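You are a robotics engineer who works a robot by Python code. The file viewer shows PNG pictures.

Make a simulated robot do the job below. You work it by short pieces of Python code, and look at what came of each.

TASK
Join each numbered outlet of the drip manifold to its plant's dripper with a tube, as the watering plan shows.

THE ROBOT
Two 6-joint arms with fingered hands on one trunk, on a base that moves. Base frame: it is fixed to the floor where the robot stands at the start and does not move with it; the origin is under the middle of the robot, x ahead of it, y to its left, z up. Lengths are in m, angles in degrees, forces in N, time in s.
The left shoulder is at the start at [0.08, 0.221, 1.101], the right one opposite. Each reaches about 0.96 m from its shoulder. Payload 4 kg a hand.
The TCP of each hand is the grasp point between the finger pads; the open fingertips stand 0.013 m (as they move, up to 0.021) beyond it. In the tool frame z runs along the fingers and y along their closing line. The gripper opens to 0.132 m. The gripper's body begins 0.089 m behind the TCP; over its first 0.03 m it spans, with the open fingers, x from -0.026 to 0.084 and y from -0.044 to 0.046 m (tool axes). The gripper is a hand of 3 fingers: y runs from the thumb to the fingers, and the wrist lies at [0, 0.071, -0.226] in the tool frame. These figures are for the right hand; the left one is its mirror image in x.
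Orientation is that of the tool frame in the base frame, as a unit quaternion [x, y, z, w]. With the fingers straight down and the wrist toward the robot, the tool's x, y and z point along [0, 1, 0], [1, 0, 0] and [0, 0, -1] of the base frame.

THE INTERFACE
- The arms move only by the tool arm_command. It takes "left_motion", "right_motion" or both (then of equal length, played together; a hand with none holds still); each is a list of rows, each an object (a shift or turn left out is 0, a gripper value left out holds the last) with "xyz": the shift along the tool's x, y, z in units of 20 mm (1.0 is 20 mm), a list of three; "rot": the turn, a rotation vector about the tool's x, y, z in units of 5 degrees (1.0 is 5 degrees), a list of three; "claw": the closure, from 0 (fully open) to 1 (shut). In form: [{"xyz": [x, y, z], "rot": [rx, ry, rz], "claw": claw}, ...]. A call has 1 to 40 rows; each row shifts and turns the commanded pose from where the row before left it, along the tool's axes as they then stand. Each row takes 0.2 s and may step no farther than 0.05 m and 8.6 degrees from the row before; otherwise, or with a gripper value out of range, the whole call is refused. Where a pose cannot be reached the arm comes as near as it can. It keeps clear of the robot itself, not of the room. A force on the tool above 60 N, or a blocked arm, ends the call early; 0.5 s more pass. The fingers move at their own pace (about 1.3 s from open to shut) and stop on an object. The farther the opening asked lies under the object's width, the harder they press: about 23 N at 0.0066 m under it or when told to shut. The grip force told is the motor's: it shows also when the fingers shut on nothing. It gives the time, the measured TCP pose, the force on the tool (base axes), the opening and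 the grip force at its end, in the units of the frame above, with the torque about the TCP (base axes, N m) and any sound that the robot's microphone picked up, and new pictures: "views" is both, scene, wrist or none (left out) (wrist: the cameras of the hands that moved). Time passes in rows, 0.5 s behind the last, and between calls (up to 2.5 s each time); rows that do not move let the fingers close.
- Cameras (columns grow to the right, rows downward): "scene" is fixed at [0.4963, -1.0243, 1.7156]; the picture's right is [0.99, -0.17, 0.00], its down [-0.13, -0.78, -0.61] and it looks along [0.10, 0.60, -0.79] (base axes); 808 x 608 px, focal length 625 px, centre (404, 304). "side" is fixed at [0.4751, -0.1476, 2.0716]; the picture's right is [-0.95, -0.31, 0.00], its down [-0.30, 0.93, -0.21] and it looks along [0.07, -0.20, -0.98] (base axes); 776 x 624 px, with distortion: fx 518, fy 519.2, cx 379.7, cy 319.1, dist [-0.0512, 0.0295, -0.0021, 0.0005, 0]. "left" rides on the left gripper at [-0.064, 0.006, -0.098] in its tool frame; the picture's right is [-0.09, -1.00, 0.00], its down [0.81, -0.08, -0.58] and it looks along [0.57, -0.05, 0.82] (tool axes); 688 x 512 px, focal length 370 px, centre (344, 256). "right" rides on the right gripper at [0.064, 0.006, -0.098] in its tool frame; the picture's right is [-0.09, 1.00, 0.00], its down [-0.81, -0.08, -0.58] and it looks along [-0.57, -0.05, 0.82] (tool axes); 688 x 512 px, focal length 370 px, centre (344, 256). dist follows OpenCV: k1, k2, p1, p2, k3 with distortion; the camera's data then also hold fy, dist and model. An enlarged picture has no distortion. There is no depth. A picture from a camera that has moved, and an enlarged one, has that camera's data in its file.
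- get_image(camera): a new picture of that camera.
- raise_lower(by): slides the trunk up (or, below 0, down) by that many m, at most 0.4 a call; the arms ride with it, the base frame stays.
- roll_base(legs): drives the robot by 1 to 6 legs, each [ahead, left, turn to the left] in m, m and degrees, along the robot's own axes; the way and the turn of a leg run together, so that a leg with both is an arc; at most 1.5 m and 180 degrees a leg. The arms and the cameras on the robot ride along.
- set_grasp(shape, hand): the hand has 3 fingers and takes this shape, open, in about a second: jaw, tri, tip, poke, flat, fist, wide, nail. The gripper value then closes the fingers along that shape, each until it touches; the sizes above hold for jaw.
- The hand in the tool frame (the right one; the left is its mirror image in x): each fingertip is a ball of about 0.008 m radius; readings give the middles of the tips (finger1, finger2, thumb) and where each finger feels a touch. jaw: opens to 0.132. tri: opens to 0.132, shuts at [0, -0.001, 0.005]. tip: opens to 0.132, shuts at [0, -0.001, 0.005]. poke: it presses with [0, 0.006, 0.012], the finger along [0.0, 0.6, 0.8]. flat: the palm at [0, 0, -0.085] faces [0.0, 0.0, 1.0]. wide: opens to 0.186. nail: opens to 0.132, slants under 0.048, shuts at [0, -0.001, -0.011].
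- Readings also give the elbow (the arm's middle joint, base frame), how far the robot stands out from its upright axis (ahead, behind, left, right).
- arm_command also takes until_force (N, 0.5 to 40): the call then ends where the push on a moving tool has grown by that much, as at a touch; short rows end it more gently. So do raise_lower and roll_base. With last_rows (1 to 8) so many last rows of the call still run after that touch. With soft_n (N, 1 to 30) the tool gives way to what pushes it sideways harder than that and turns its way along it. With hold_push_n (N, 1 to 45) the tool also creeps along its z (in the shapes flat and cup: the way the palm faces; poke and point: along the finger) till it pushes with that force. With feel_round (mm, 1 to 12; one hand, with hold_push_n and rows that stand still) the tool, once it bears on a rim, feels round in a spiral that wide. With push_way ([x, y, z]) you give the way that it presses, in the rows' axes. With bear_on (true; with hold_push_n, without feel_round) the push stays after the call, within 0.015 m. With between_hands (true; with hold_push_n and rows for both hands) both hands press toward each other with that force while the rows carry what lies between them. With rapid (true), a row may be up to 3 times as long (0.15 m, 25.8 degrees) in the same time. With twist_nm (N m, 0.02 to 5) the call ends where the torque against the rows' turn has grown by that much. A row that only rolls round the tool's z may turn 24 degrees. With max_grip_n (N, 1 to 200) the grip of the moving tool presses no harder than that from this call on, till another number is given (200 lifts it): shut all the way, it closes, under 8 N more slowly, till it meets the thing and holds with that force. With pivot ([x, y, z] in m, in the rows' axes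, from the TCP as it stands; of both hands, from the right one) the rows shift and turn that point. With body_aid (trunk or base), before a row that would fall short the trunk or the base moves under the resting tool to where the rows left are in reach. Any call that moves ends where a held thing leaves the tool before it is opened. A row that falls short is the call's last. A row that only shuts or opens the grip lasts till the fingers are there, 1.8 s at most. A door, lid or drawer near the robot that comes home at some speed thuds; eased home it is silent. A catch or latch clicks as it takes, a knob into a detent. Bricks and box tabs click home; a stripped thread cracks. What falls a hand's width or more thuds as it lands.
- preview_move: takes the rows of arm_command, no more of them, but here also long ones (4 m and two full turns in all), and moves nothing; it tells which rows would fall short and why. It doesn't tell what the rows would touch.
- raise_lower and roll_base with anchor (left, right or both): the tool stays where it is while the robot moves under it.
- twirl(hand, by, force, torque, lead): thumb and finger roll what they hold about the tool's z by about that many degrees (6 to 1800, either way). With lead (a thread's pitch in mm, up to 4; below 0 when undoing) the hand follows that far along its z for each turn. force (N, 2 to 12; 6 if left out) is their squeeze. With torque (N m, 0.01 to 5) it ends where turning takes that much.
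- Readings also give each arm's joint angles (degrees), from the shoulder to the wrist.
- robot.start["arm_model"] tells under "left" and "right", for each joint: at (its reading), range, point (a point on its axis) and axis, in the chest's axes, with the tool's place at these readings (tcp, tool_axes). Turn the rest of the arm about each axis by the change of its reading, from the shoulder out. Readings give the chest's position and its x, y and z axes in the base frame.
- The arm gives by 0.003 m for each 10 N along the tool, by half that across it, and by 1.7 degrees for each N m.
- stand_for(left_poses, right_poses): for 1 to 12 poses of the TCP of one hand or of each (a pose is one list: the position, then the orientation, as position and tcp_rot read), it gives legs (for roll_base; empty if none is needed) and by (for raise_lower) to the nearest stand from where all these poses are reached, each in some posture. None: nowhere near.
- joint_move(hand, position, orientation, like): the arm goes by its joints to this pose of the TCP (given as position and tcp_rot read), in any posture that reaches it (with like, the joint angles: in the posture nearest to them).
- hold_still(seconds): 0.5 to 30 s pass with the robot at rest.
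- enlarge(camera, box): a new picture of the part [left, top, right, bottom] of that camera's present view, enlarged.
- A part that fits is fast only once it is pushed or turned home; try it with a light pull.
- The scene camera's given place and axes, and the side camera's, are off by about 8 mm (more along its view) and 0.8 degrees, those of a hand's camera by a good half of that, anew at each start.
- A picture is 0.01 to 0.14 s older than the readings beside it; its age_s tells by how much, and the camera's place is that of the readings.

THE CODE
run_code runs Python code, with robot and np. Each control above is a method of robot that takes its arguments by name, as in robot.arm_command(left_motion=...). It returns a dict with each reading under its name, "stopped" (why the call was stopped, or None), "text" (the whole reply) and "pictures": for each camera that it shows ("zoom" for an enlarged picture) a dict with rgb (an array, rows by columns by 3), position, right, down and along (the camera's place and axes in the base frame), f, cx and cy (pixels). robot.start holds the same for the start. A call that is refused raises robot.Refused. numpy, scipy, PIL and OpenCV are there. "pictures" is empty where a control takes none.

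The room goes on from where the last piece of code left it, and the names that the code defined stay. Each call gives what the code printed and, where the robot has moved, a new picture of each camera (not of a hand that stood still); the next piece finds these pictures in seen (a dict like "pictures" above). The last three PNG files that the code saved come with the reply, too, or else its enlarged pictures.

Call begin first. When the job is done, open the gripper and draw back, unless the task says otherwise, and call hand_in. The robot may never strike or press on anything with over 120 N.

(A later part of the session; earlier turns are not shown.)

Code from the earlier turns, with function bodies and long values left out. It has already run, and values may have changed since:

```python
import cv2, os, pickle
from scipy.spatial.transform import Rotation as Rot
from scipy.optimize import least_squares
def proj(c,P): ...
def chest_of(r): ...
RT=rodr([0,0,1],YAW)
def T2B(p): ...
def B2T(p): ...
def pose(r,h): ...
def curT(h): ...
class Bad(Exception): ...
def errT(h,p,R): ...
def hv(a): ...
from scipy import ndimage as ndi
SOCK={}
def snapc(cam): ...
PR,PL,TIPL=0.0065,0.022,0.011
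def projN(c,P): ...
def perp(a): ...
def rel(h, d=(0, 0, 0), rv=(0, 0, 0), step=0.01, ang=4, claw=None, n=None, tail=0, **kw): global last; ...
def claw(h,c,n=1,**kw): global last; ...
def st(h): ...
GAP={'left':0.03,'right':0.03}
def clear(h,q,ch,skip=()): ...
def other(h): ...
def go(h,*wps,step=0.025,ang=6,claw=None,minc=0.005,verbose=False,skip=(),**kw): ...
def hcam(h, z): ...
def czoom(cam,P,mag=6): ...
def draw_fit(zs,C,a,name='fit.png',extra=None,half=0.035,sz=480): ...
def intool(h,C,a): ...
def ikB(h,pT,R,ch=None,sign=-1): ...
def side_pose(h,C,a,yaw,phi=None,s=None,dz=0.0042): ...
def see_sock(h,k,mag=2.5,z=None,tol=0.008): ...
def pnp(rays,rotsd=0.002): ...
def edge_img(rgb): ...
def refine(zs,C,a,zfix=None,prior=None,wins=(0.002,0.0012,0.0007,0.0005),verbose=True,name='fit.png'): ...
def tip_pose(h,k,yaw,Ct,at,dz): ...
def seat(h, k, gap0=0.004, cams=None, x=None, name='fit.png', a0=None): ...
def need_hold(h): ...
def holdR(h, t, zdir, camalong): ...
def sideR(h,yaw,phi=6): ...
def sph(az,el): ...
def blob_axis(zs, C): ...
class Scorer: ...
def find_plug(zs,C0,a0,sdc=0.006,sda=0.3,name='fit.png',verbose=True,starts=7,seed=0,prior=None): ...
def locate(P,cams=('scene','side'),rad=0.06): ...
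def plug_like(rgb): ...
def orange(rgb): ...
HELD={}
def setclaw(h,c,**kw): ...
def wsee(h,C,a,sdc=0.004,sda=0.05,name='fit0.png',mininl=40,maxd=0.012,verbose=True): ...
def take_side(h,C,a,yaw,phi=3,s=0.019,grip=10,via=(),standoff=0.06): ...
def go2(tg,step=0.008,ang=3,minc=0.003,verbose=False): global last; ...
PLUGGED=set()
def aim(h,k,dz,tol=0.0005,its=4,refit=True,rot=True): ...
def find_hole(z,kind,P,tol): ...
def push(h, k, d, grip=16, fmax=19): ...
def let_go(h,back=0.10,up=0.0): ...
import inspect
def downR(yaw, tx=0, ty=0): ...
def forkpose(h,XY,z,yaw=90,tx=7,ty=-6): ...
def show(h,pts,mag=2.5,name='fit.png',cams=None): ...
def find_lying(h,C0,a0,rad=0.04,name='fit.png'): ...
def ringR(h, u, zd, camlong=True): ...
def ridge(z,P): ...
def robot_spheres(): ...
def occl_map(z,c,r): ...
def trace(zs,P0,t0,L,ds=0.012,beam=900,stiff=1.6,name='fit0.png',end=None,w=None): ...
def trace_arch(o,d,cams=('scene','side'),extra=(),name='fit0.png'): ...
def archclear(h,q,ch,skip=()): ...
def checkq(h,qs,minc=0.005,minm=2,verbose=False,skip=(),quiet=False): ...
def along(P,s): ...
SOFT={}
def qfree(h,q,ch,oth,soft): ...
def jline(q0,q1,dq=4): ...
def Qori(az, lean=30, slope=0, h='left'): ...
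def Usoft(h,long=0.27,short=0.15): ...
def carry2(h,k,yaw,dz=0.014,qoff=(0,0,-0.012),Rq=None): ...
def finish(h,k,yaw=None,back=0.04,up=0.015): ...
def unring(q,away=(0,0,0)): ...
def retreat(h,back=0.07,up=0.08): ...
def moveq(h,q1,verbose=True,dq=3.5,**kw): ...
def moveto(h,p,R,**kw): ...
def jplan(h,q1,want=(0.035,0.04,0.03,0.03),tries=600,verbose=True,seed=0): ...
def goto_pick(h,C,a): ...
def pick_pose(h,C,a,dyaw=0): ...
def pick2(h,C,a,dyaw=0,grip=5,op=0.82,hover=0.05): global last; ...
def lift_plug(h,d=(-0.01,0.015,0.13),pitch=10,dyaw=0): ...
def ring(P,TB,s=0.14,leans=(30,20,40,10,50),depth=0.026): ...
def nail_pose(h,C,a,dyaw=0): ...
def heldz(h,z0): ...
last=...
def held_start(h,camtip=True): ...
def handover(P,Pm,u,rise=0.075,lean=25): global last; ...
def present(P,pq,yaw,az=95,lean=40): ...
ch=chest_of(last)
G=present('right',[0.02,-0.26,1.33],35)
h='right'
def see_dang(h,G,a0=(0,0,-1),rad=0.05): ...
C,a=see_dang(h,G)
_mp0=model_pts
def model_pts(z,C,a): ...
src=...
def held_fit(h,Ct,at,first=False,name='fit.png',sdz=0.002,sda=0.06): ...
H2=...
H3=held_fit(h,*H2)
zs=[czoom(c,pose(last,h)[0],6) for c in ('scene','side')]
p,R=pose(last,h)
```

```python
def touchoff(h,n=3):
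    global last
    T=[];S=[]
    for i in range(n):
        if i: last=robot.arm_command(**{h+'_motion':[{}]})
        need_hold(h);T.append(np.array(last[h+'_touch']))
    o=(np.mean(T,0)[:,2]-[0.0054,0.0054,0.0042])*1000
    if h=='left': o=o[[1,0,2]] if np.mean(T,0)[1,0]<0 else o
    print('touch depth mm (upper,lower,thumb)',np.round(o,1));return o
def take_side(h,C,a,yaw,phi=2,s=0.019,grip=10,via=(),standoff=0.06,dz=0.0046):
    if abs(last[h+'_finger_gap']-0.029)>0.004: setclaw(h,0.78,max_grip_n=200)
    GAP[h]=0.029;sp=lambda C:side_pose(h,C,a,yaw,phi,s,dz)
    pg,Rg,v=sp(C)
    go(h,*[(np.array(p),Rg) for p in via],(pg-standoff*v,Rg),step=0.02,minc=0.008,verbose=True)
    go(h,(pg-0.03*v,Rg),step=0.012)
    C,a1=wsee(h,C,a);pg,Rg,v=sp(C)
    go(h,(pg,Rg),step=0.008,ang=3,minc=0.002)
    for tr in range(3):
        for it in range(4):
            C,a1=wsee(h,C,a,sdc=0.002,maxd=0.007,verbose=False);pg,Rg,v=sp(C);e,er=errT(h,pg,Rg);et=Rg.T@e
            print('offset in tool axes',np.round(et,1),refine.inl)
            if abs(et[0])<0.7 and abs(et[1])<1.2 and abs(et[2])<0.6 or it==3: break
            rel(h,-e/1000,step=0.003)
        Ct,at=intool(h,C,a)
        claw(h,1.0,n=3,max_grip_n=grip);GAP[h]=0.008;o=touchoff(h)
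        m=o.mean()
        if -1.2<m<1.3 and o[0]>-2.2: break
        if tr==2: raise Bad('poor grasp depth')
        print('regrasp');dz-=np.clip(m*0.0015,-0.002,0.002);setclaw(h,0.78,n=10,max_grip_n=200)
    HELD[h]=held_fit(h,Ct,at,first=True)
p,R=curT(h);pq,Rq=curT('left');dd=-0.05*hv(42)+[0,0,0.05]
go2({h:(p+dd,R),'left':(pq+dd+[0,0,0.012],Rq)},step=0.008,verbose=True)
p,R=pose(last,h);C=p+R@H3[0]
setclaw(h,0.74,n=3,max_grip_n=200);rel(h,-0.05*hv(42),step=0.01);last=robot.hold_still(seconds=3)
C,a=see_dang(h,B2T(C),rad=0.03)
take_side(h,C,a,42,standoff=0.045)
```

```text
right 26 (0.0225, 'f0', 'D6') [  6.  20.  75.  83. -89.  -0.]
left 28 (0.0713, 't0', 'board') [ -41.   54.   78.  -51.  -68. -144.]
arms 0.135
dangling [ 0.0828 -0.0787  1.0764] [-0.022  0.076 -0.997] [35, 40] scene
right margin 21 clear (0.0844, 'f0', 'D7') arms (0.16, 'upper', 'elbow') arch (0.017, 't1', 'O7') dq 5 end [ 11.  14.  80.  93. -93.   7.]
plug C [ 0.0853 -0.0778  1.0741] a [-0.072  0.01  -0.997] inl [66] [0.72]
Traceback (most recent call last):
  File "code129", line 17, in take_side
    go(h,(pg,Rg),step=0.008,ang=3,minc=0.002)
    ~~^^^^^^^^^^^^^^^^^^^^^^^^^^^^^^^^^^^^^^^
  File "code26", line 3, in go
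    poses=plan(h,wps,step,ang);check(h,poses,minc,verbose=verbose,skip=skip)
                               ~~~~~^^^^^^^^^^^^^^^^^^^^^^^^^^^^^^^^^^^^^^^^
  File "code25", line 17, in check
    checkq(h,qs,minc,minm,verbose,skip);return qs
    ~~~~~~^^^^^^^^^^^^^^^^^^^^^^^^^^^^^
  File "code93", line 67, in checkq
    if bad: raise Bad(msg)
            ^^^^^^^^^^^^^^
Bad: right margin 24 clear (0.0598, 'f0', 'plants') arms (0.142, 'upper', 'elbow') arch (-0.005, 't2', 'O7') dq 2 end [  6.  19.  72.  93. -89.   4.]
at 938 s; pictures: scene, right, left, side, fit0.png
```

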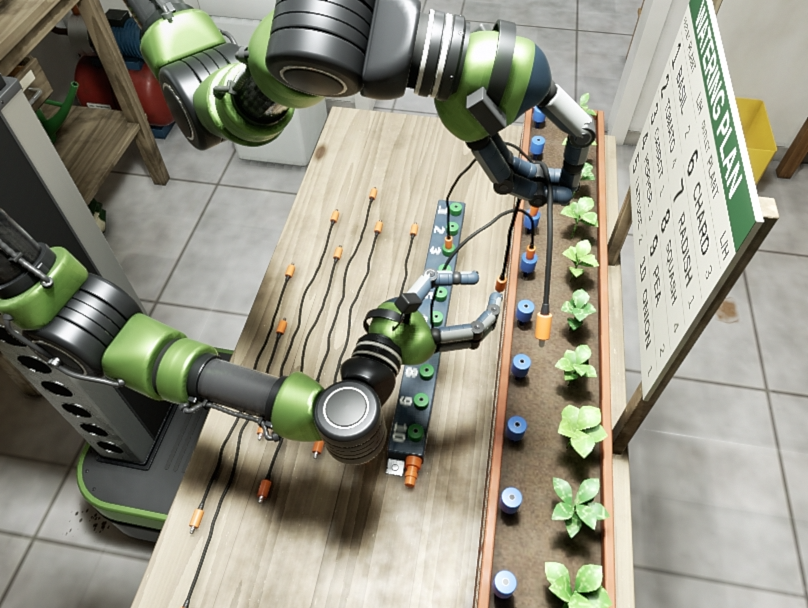

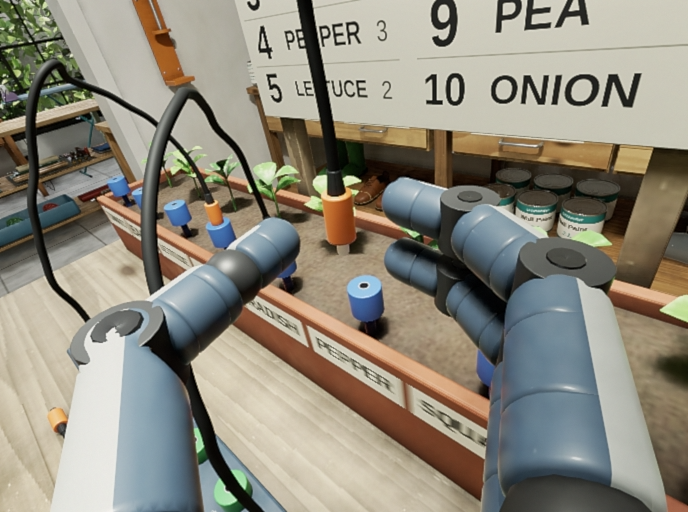

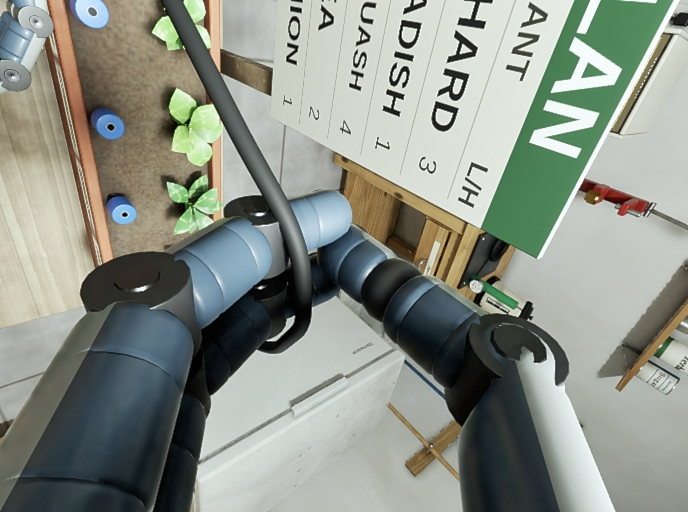

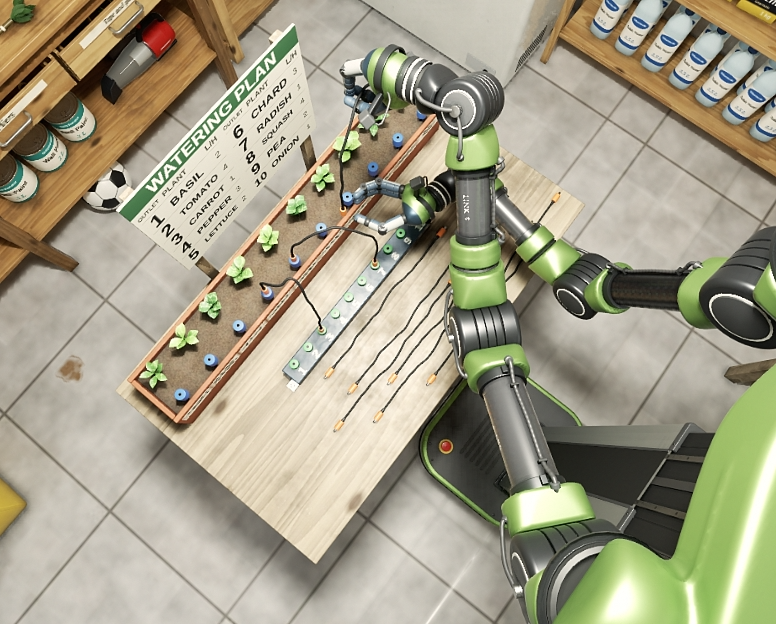

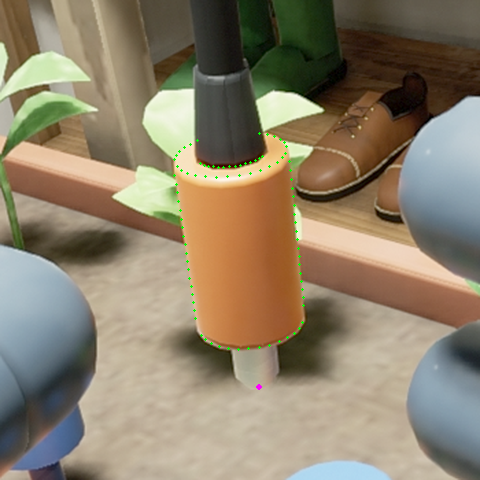

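```python
p,R=curT(h);pq,Rq=curT('left');dd=np.array([0.008,-0.028,0])
go2({h:(p+dd-0.015*hv(42),R),'left':(pq+dd,Rq)},step=0.005,verbose=True);last=robot.hold_still(seconds=4)
C,a=see_dang(h,B2T(C)+dd,rad=0.03)
take_side(h,C,a,42,standoff=0.045)
```

```text
right 19 (0.0788, 'f0', 'D7') [ 14.  17.  76.  93. -96.   6.]
left 28 (0.0967, 't0', 'board') [ -43.   58.   71.  -54.  -66. -140.]
arms 0.155
dangling [ 0.0899 -0.1068  1.0733] [-0.017  0.087 -0.996] [42, 54] scene
right margin 19 clear (0.079, 'f0', 'D7') arms (0.154, 'upper', 'elbow') arch (0.043, 't1', 'O7') dq 2 end [ 14.  16.  75.  93. -96.   5.]
plug C [ 0.0911 -0.1057  1.0717] a [ 0.025  0.122 -0.992] inl [62] [0.75]
offset in tool axes [-0.8  0.4  0.2] [57]
offset in tool axes [-0.3  0.5  0.7] [59]
offset in tool axes [-0.1  0.5 -0. ] [59]
touch depth mm (upper,lower,thumb) [-0.6 -0.5 -0.3]
held C [-8.4 -0.9  5.4] a [-0.995 -0.061  0.084] tip [-28.3  -2.1   7.1] 45
at 961 s; pictures: scene, right, left, side, fit0.png, fit.png
```

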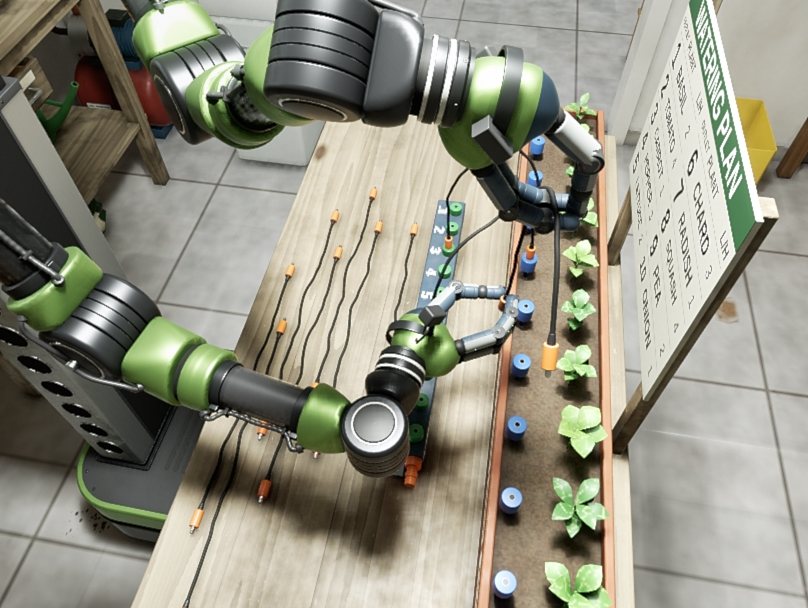

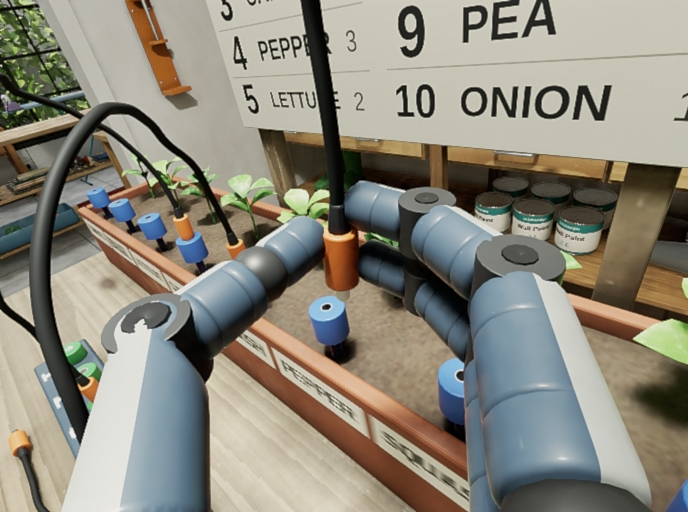

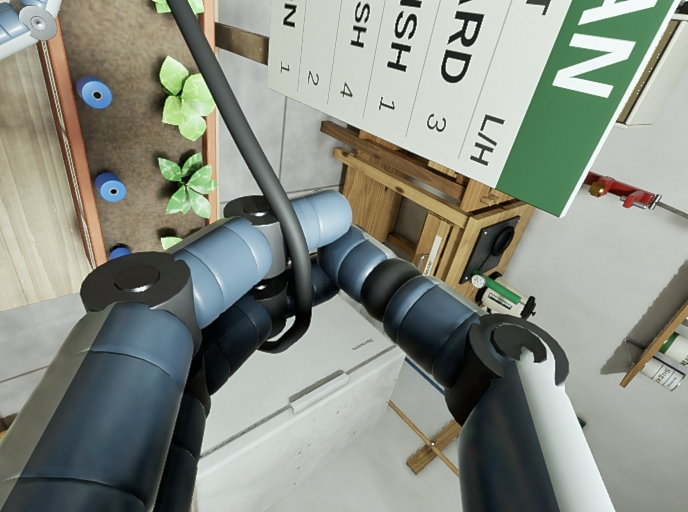

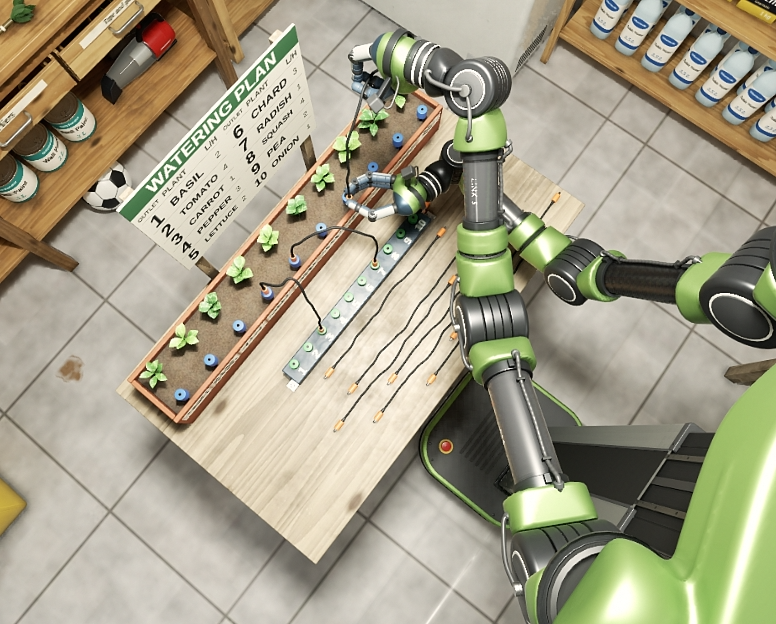

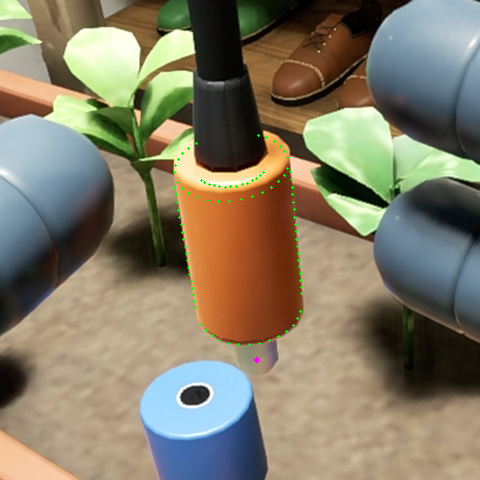

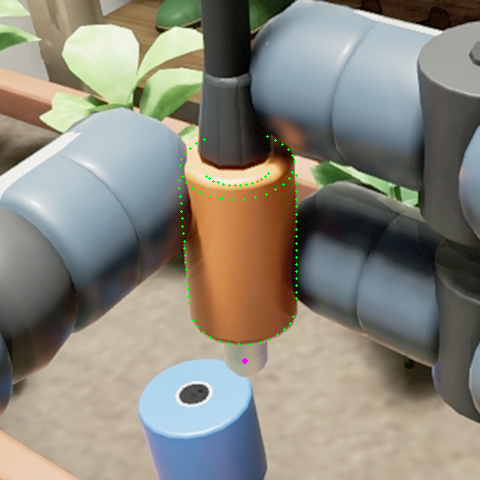

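```python
def refine(zs,C,a,zfix=None,prior=None,wins=(0.002,0.0012,0.0007,0.0005),verbose=True,name='fit.png'):
    Os=[(edge_img(z['rgb']),np.minimum(cv2.GaussianBlur(np.asarray(z['rgb'])[...,0].astype(np.float32),(0,0),0.8),190)*0.7) for z in zs]
    for iw,win in enumerate(wins):
        meas=[]
        for z,O in zip(zs,Os):
            P,Tn,kind=model_pts(z,C,a);uv=projN(z,P);t=projN(z,P+1e-4*Tn)-uv;t/=np.linalg.norm(t,axis=1)[:,None];n=np.c_[t[:,1],-t[:,0]]
            cen=projN(z,np.where((kind<2)[:,None],C,C+a*((P-C)@a)[:,None]));n*=(np.sign(((uv-cen)*n).sum(1))*np.where(kind==3,-1,1))[:,None]
            pxm=z['f']/np.linalg.norm(C-z['position']);K0=max(4,int(win*pxm*2));K=max(K0,int(0.003*pxm*2));s=np.arange(-K-2,K+3)*0.5
            g=uv[:,None]+s[None,:,None]*n[:,None]-0.5
            pr=[sum(ndi.map_coordinates(I,[g[...,1]+o*t[:,1:],g[...,0]+o*t[:,:1]],order=1,mode='nearest') for o in (-1,0,1))/3 for I in O]
            pr=np.where((kind==3)[:,None],pr[1],pr[0])
            gr=(pr[:,:-2]-pr[:,2:]);lim=np.where(kind==3,K,K0)[:,None]*0.5
            i=np.where(np.abs(s[2:-2])[None]<=lim,gr[:,1:-1],-99).argmax(1)+1;r_=np.arange(len(i));g0,gm,gp=gr[r_,i],gr[r_,i-1],gr[r_,i+1]
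            ok=(g0>=gm)&(g0>=gp)&(g0>2.0)&(pr[r_,np.maximum(i-3,0)]>20)
            off=s[i+1]+0.5*0.5*(gm-gp)/np.minimum(gm-2*g0+gp,-1e-6)
            m=uv+np.where(ok,off,0)[:,None]*n
            out=m+n*0.0007*pxm-0.5;col=np.array([ndi.map_coordinates(z['rgb'][...,k].astype(np.float32),[out[:,1],out[:,0]],order=1,mode='nearest') for k in range(3)])
            dark=(col.max(0)<60)|((col[2]>col[0]+5)&(col.max(0)<170))
            ok&=(kind!=3)|(col[0]<110);dark&=kind!=3
            w=np.where(ok,np.clip(g0/8,0,1),0)*np.array([1,0,0.7,1.2])[kind]
            meas.append((m,n,w,pxm,kind,dark))
        u,v=perp(a);C0,a0=C,a
        def unp(x):
            aa=a0+x[3]*u+x[4]*v;return C0+x[:3],aa/np.linalg.norm(aa)
        def ds(x):
            Cc,aa=unp(x);out=[]
            for z,(m,n,w,pxm,kind,dark) in zip(zs,meas):
                P=model_pts(z,Cc,aa)[0]
                if len(P)!=len(m): P=model_pts(z,C0,a0)[0]+(Cc-C0)
                out.append(((projN(z,P)-m)*n).sum(1)/pxm*1000)
            return out
        sc=max(0.12,win*1000/4)
        def res(x):
            Cc,aa=unp(x);e=[]
            for d,m in zip(ds(x),meas):
                s_=np.where(m[5]&(d>0),0.08,np.where(m[4]==3,max(sc,1.0 if iw<2 else 0.3),sc))
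                e.append(np.sign(d)*np.sqrt(np.log1p((d/s_)**2))*s_*m[2]/0.3)
            e+=[x[:3]/0.01,x[3:]/0.5]
            if zfix is not None: e.append([(Cc[2]-zfix)/0.00005,aa[2]/0.005])
            if prior is not None: e.append(prior(Cc,aa))
            return np.concatenate(e)
        x=least_squares(res,np.zeros(5),x_scale=[.001]*3+[.05]*2).x;C,a=unp(x)
    inl=[int(((np.abs(d)<0.25)&(m[2]>0.2)).sum()) for d,m in zip(ds(x),meas)]
    if name: draw_fit(zs,C,a,name,half=0.028)
    if verbose: print('refined C',np.round(B2T(C),4),'a',np.round(RT.T@a,3),'inl',inl)
    refine.inl=inl
    return C,a
o=touchoff(h)
H2=held_fit(h,*HELD[h]);H2=held_fit(h,*H2)
H3=held_fit(h,np.array([-0.008,-0.001,0.004]),np.array([-0.998,-0.06,0.0]),sdz=0.0006,sda=0.1,name='fit0.png')
```

```text
touch depth mm (upper,lower,thumb) [-1.  -0.4 -0.5]
held C [-6.8 -0.7  4.2] a [-0.999 -0.048 -0.015] tip [-26.8  -1.7   3.9] 48
held C [-7.1 -0.8  4.5] a [-0.999 -0.049 -0.024] tip [-27.1  -1.7   4.1] 48
held C [-6.8 -0.7  4.1] a [-0.999 -0.048 -0.017] tip [-26.7  -1.7   3.8] 46
at 968 s; pictures: scene, side, fit.png, fit0.png
```

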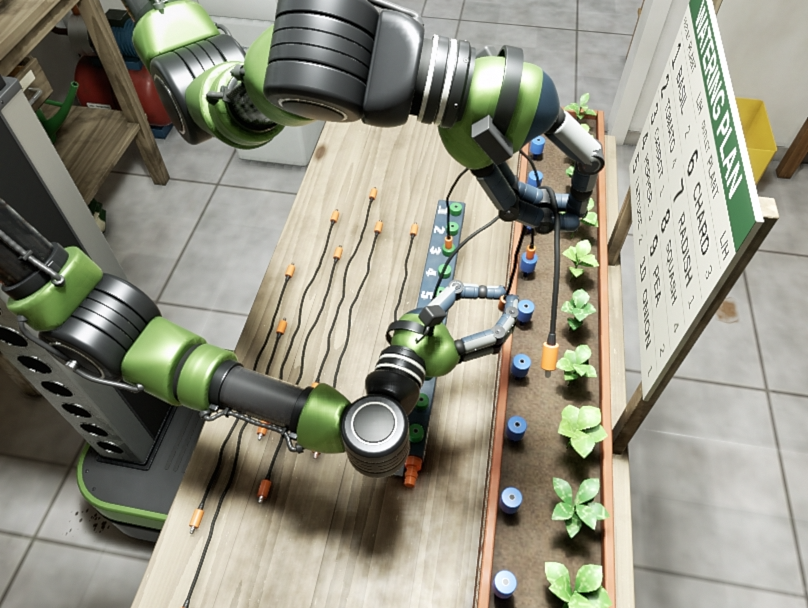

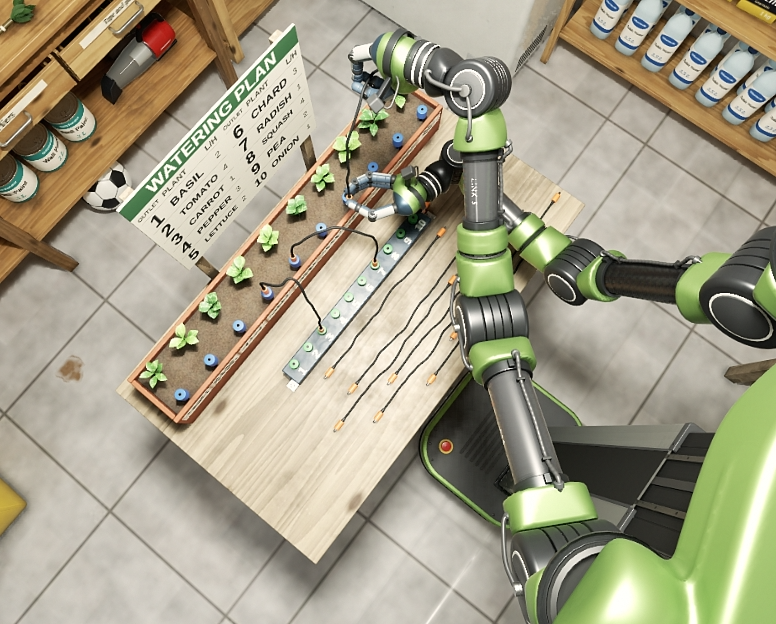

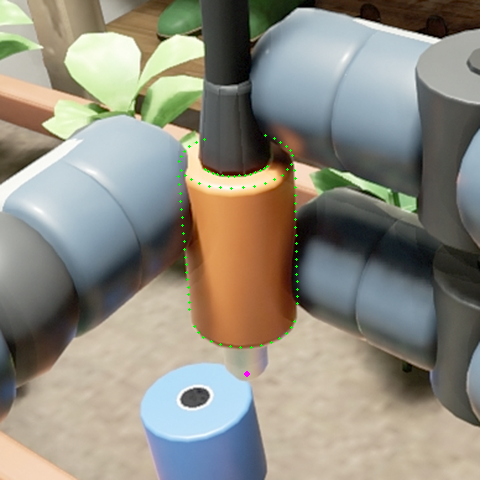

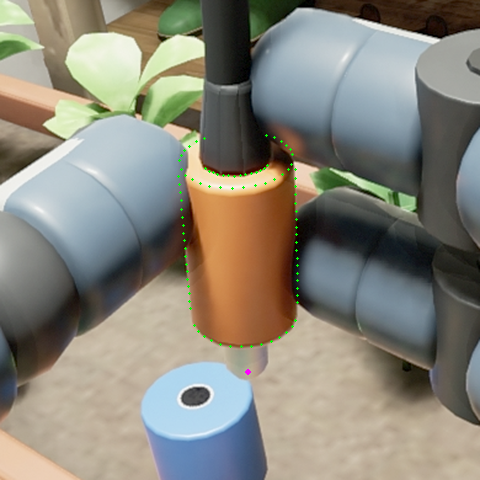

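```python
def ring_ray(h,k,mag=3,r0=0.0029):
    z=czoom(h,SOCK[k],mag);g=cv2.GaussianBlur(np.asarray(z['rgb']).astype(np.float32).min(2),(0,0),0.7);gm=cv2.GaussianBlur(np.asarray(z['rgb']).astype(np.float32).max(2),(0,0),0.7)
    t=np.linspace(0,2*np.pi,40,endpoint=False);cir=np.c_[np.cos(t),np.sin(t),0*t]
    def sc(X):
        X=np.atleast_2d(X);c=SOCK[k]+np.c_[X[:,:2],0*X[:,0]]
        def f(I,r):
            uv=projN(z,(c[:,None]+cir[None]*r[:,None,None]).reshape(-1,3))-0.5;return ndi.map_coordinates(I,[uv[:,1],uv[:,0]],order=1,mode='nearest').reshape(len(X),-1)
        r=X[:,2];ring=f(g,r+0.00012)
        return np.clip(np.minimum(ring-f(g,r-0.0005),ring-f(g,r+0.0008)+10),-10,60).mean(1)
    gg=np.arange(-0.003,0.00301,0.00015);X=np.array(np.meshgrid(gg,gg,[r0-0.00015,r0,r0+0.00015])).reshape(3,-1).T;s=sc(X);x=X[s.argmax()]
    gg=np.arange(-0.00015,0.000151,0.00005);X=x+np.array(np.meshgrid(gg,gg,gg)).reshape(3,-1).T;s=sc(X);x=X[s.argmax()]
    P=SOCK[k]+np.r_[x[:2],0];d=P-z['position']
    ring_ray.info=(round(float(s.max()),1),np.round(x*1000,2))
    return (k,z['position'],d/np.linalg.norm(d)) if s.max()>14 else None
HELD[h]=H2
carry2(h,'D6',42)
print(ring_ray(h,'D6'),ring_ray.info,see_sock(h,'D6',3,tol=0.005))
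```

```text
right 24 (0.0222, 'f0', 'plants') [  2.  27.  56.  90. -85. -10.]
left 29 (0.0625, 't0', 'board') [ -36.   52.   75.  -48.  -61. -143.]
arms 0.14
right 30 (0.0221, 'f0', 'D6') [  2.  29.  50.  90. -85. -15.]
left 30 (0.0611, 't0', 'board') [ -36.   50.   75.  -50.  -60. -141.]
arms 0.136
('D6', array([ 0.6429, -0.5636,  1.0992]), array([ 0.6501,  0.2953, -0.7002])) (18.3, array([-1.35, -1.1 ,  2.75])) None
at 973 s; pictures: scene, right, left, side, 1452_zoom.png, 1453_zoom.png
```

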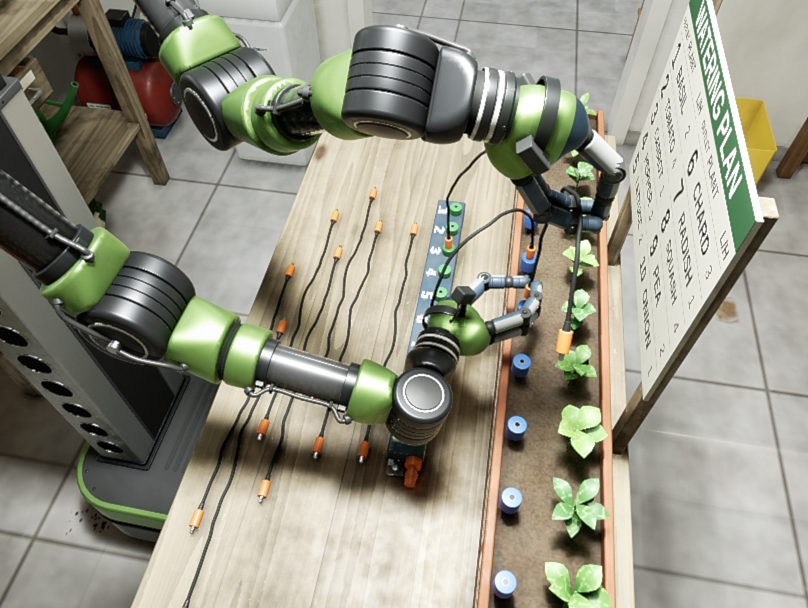

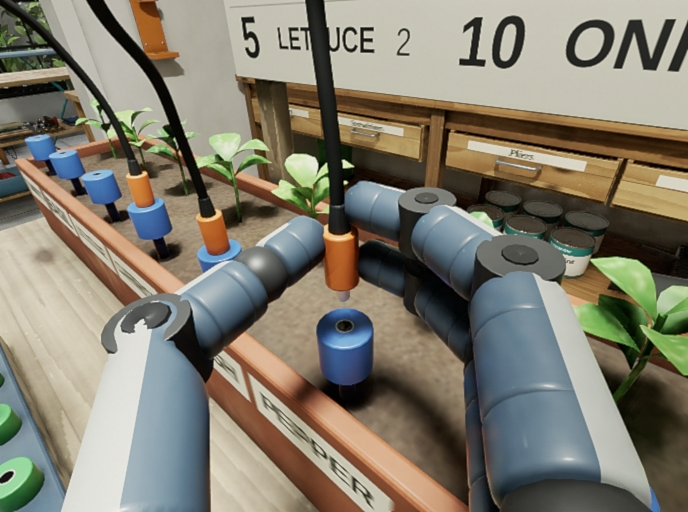

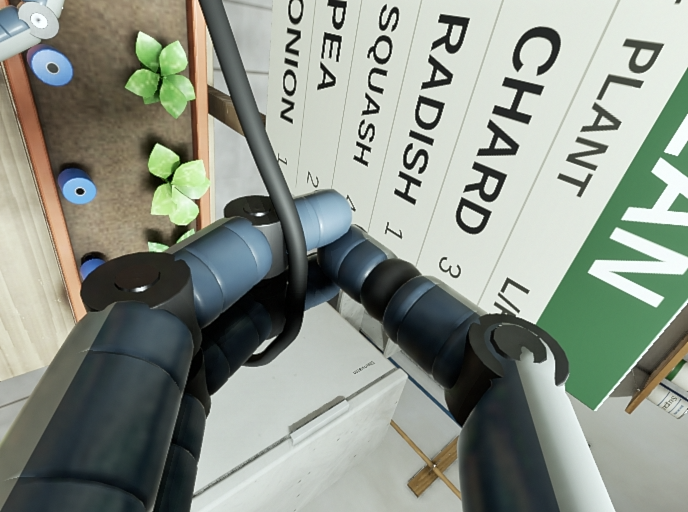

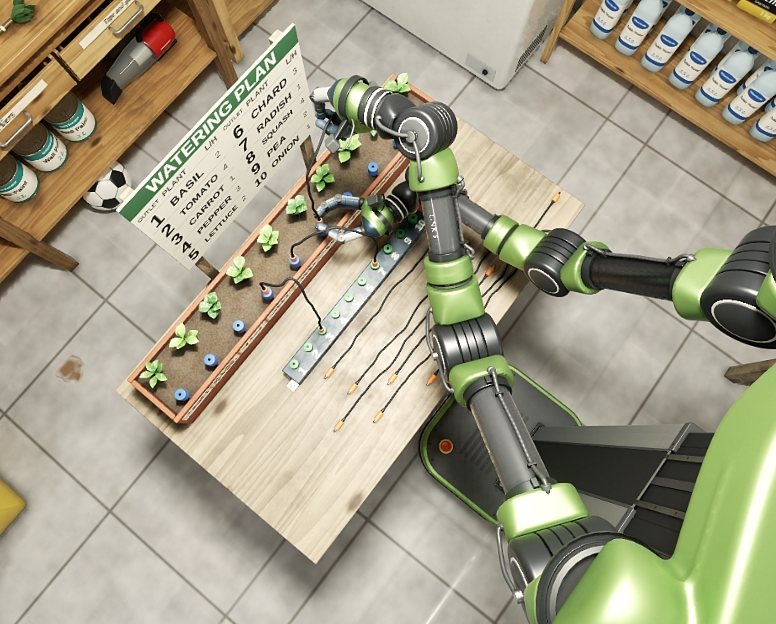

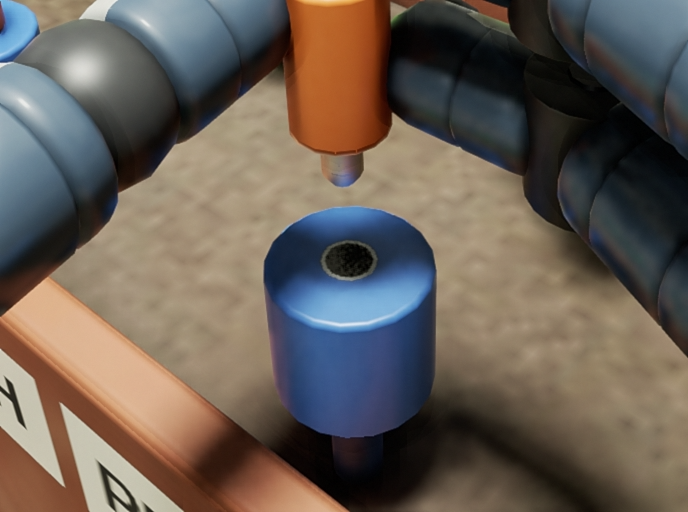

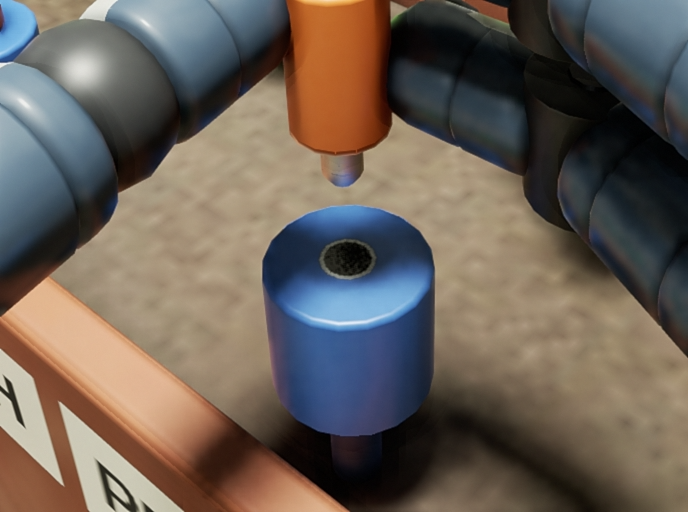

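```python
src=inspect.getsource(ring_ray).replace('r0=0.0029','r0=0.0035').replace("return (k,z['position'],d/np.linalg.norm(d)) if s.max()>14 else None","return (k,z,np.array(proj(z,P))) if s.max()>20 else None");exec(src)
def selfloc(h,names,verbose=True):
    rays=[];c=hcam(h,dict(f=369.9,cx=344.,cy=256.))
    for k in names:
        if (SOCK[k]-c['position'])@c['along']<0.03: continue
        uv=proj(c,SOCK[k])
        if not(12<uv[0]<676 and 12<uv[1]<500): continue
        r_=see_sock(h,k,3,tol=0.005)
        if r_: rays.append((k,r_[2],r_[3]))
        elif k==names[0] and k not in PLUGGED:
            r_=ring_ray(h,k)
            if r_: rays.append(r_)
    x=pnp(rays) if rays else np.zeros(6)
    if verbose: print('selfloc',[r[0] for r in rays],np.round(RT.T@x[:3]*1000,1),np.round(np.degrees(RT.T@x[3:]),2))
    return x,len(rays)
def align(h,d,aT,Ct,at,dz,rot=True):
    p,R=curT(h);tip=p+R@(Ct+at*0.02)
    rv=np.cross(aT,[0,0,-1.]);s=np.linalg.norm(rv);rv=rv/s*np.arcsin(s) if rot and s>0.008 else np.zeros(3)
    Rn=Rot.from_rotvec(rv).as_matrix()@R;pn=tip+np.array([-d[0],-d[1],dz-d[2]])-Rn@(Ct+at*0.02)
    return rel(h,pn-p,np.degrees(rv),step=0.003,ang=2,tail=2)
d=aim(h,'D6',0.008,tol=0.0006);print(ring_ray.info)
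```

```text
held C [-7.7 -0.8  5.2] a [-0.998 -0.048 -0.041] tip [-27.6  -1.8   4.4] 48
selfloc ['D6'] [-0.2  0.6  0.3] [ 0. -0.  0.]
tip-hole [-0.9 -0.8 15.1] tilt [-0.8 -1.1]
selfloc ['D6'] [ 0.3 -0.7 -0.3] [-0. -0. -0.]
tip-hole [0.9 0.5 6.6] tilt [-0.3  0.1]
held C [-8.  -0.8  5.7] a [-0.998 -0.048 -0.05 ] tip [-28.   -1.8   4.7] 50
selfloc ['D6'] [ 0.1 -0.5 -0.3] [-0.  0. -0.]
tip-hole [0.  0.5 7.5] tilt [-0.6 -0.3]
(37.9, array([0.4 , 0.7 , 3.45]))
at 982 s; pictures: scene, right, side, fit.png
```

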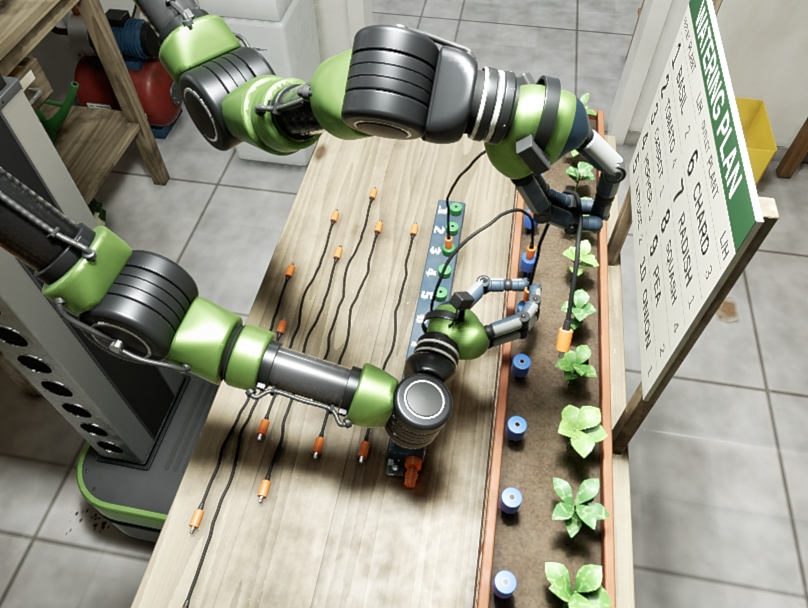

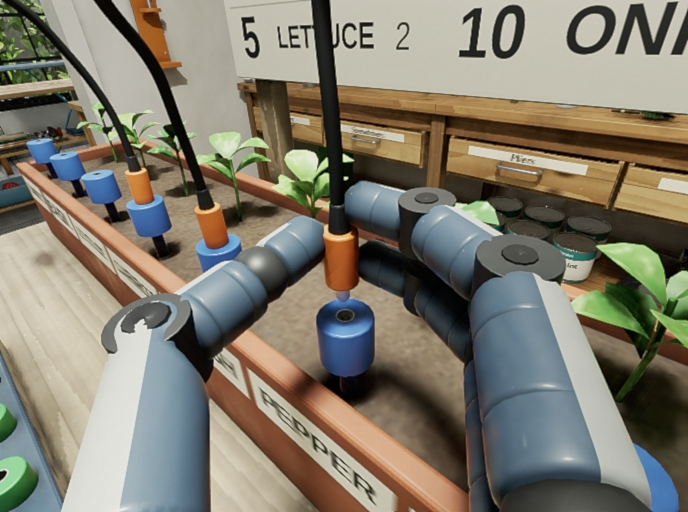

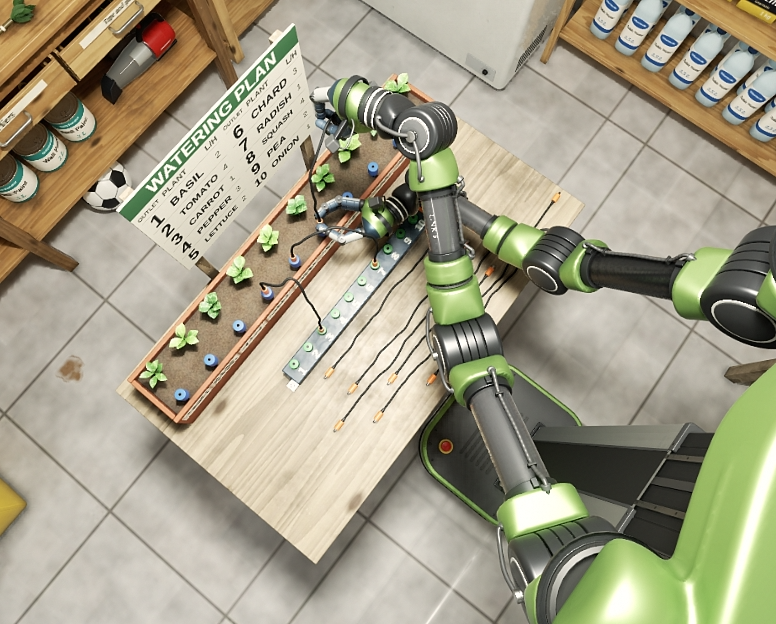

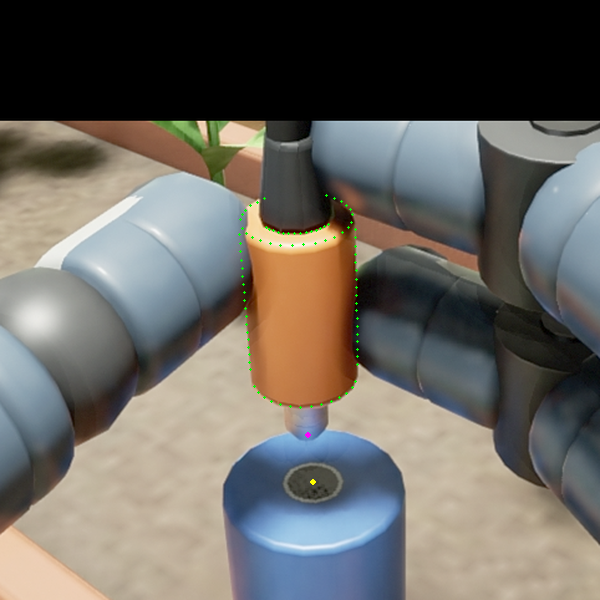

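```python
HZ={}
src=inspect.getsource(held_fit).replace("sdz=0.002","sdz=0.0007").replace("(c[2]-Ct[2])/sdz","(c[2]-HZ.get(h,0.0046))/sdz");exec(src)
src=inspect.getsource(take_side).replace("    HELD[h]=held_fit","    HZ[h]=0.0049+0.0013*o.mean();HELD[h]=held_fit");exec(src)
rel('left',[-0.015,0,-0.014],step=0.005)
ok=push(h,'D6',d-0.0006*hv(42))
if ok: finish(h,'D6');seat(h,'D6',cams=[h,'scene'])
```

```text
depth,Fz,Fxy [(-1.2, -0.6, 0.4), (-1.2, -0.4, 1.4), (2.2, 1.4, 0.8), (3.8, 2.7, 0.4), (3.3, 3.4, 0.4), (3.7, 5.2, 0.8), (5.1, 7.2, 1.9), (5.2, 6.5, 1.1), (6.4, 9.3, 1.3), (6.9, 12.1, 1.1), (9.4, 8.6, 1.0)] snap
pressed 10.1 left [-0.   0.6  1.2] None
Traceback (most recent call last):
  File "code104", line 9, in finish
    go(h,(p-0.015*v+[0,0,0.003],R),(p-back*v+[0,0,up],R),step=0.006,minc=-0.006);print('heard',hd,last.get('heard'))
    ~~^^^^^^^^^^^^^^^^^^^^^^^^^^^^^^^^^^^^^^^^^^^^^^^^^^^^^^^^^^^^^^^^^^^^^^^^^^
  File "code26", line 3, in go
    poses=plan(h,wps,step,ang);check(h,poses,minc,verbose=verbose,skip=skip)
                               ~~~~~^^^^^^^^^^^^^^^^^^^^^^^^^^^^^^^^^^^^^^^^
  File "code25", line 17, in check
    checkq(h,qs,minc,minm,verbose,skip);return qs
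    ~~~~~~^^^^^^^^^^^^^^^^^^^^^^^^^^^^^
  File "code93", line 67, in checkq
    if bad: raise Bad(msg)
            ^^^^^^^^^^^^^^
Bad: right margin 27 clear (0.0003, 'f0', 'D6') arms (0.123, 'elbow', 'fore1') arch (0.007, 't2', 'O7') dq 2 end [  5.  23.  56.  90. -88. -14.]
at 998 s; pictures: scene, right, left, side
```

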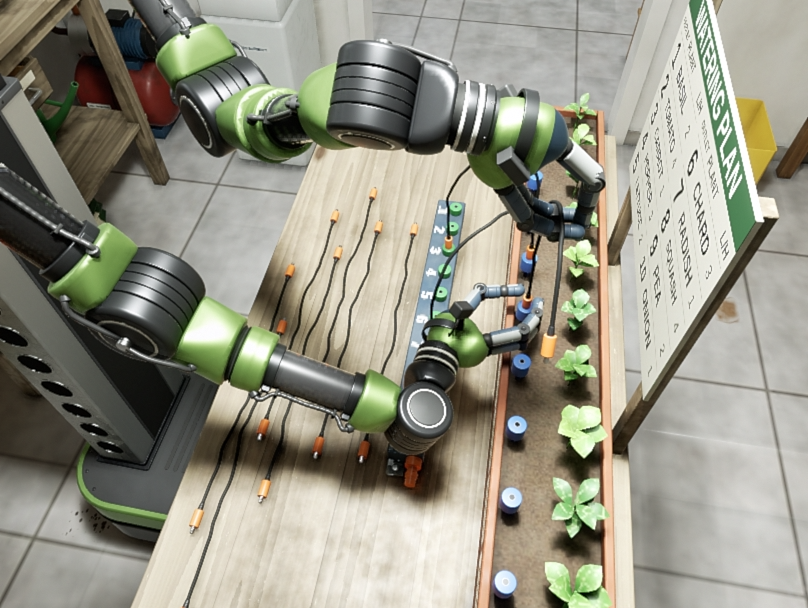

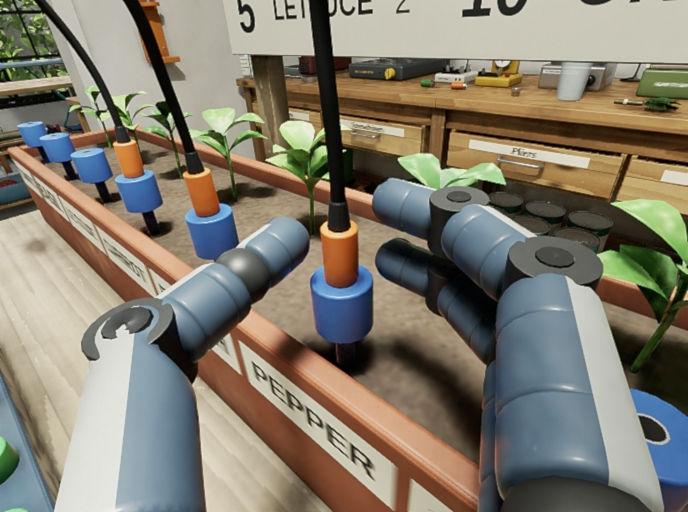

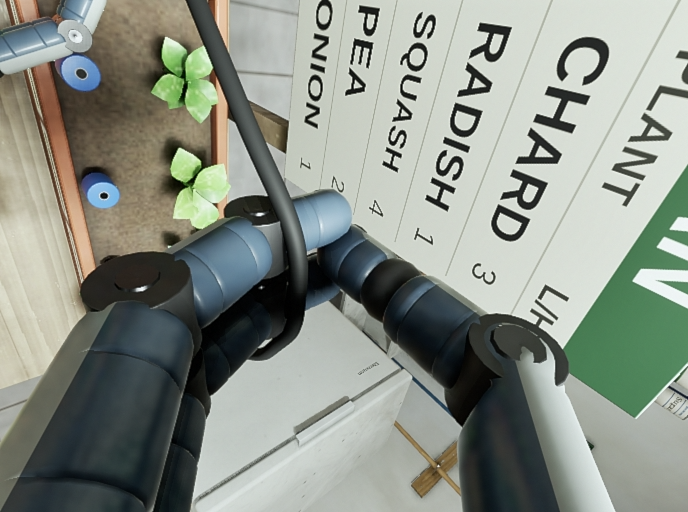

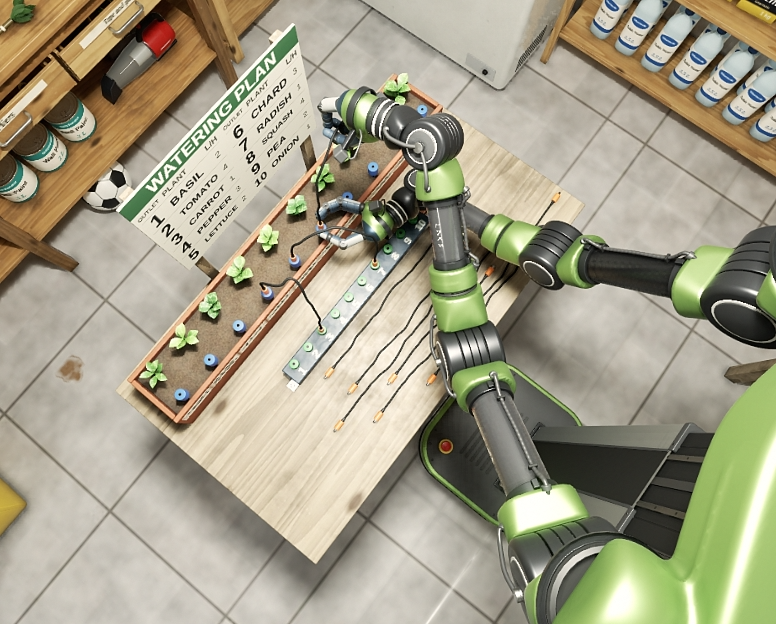

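```python
ARCHMIN=0.002;PLUGGED.add('D6')
p,R=curT(h);v=hv(42)
go(h,(p-0.015*v+[0,0,0.004],R),(p-0.04*v+[0.003,-0.006,0.018],R),step=0.006,minc=-0.006,verbose=True);print(last.get('heard'))
seat(h,'D6',cams=[h,'scene'])
p,R=curT(h);go(h,(p-0.05*v+[0.01,-0.05,0.02],R),step=0.012,verbose=True)
def second(P,yaw=15,qd=(-0.07,0,-0.018),az=100,lean=26):
    Q=other(P);sg=1 if P=='right' else -1;pq,Rq=curT(Q)
    go(Q,(pq+qd,Qori(az*sg,lean,0,Q)),step=0.008,ang=2,verbose=True)
    G=pq+qd+[-0.015,-0.105*sg,-0.085];SOFT['tube']=np.array([G+(pq+qd-G)*s for s in np.linspace(-0.15,1,12)])
    setclaw(P,0.78,max_grip_n=200);a0=np.array([0,-0.5*sg,-0.866]);pg,Rg,v=side_pose(P,T2B(G),RT@a0,yaw,2,0.019)
    moveto(P,pg-0.10*v,Rg);SOFT.clear()
    return see_dang(P,G,a0=a0)
C,a=second(h,15);print(B2T(C)-curT('left')[0])
```

```text
right margin 26 clear (0.0006, 'f0', 'D6') arms (0.123, 'elbow', 'fore1') arch (0.012, 'palm', 'O7') dq 2 end [  6.  24.  56.  90. -89. -14.]
None
D6 shoulder gap mm 0.1 tilt [1.5 1.9] [71, 66]
right margin 16 clear (0.0191, 'f1', 'D7') arms (0.155, 'elbow', 'elbow') arch (0.018, 't2', 'O7') dq 1 end [ 16.  21.  63.  89. -99.  -9.]
left margin 29 clear (0.0852, 't0', 'board') arms (0.137, 'f1', 'cam') arch (0.134, 'f0', 'O7') dq 2 end [ -40.   47.   83.  -46.  -79. -143.]
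right vias 1 rows 25 end [ 24.  -3. 129.  60. -92.  21.] [[0.06, -0.16, 1.05], [0.04, -0.17, 1.07], [0.01, -0.19, 1.1], [-0.01, -0.22, 1.13], [-0.05, -0.26, 1.18], [-0.05, -0.26, 1.18]]
dangling [ 0.0262 -0.2319  1.1667] [-0.242 -0.565 -0.789] [36, 72] scene
[-0.0445 -0.0972 -0.0763]
at 1017 s; pictures: scene, right, left, side, fit.png, fit0.png
```

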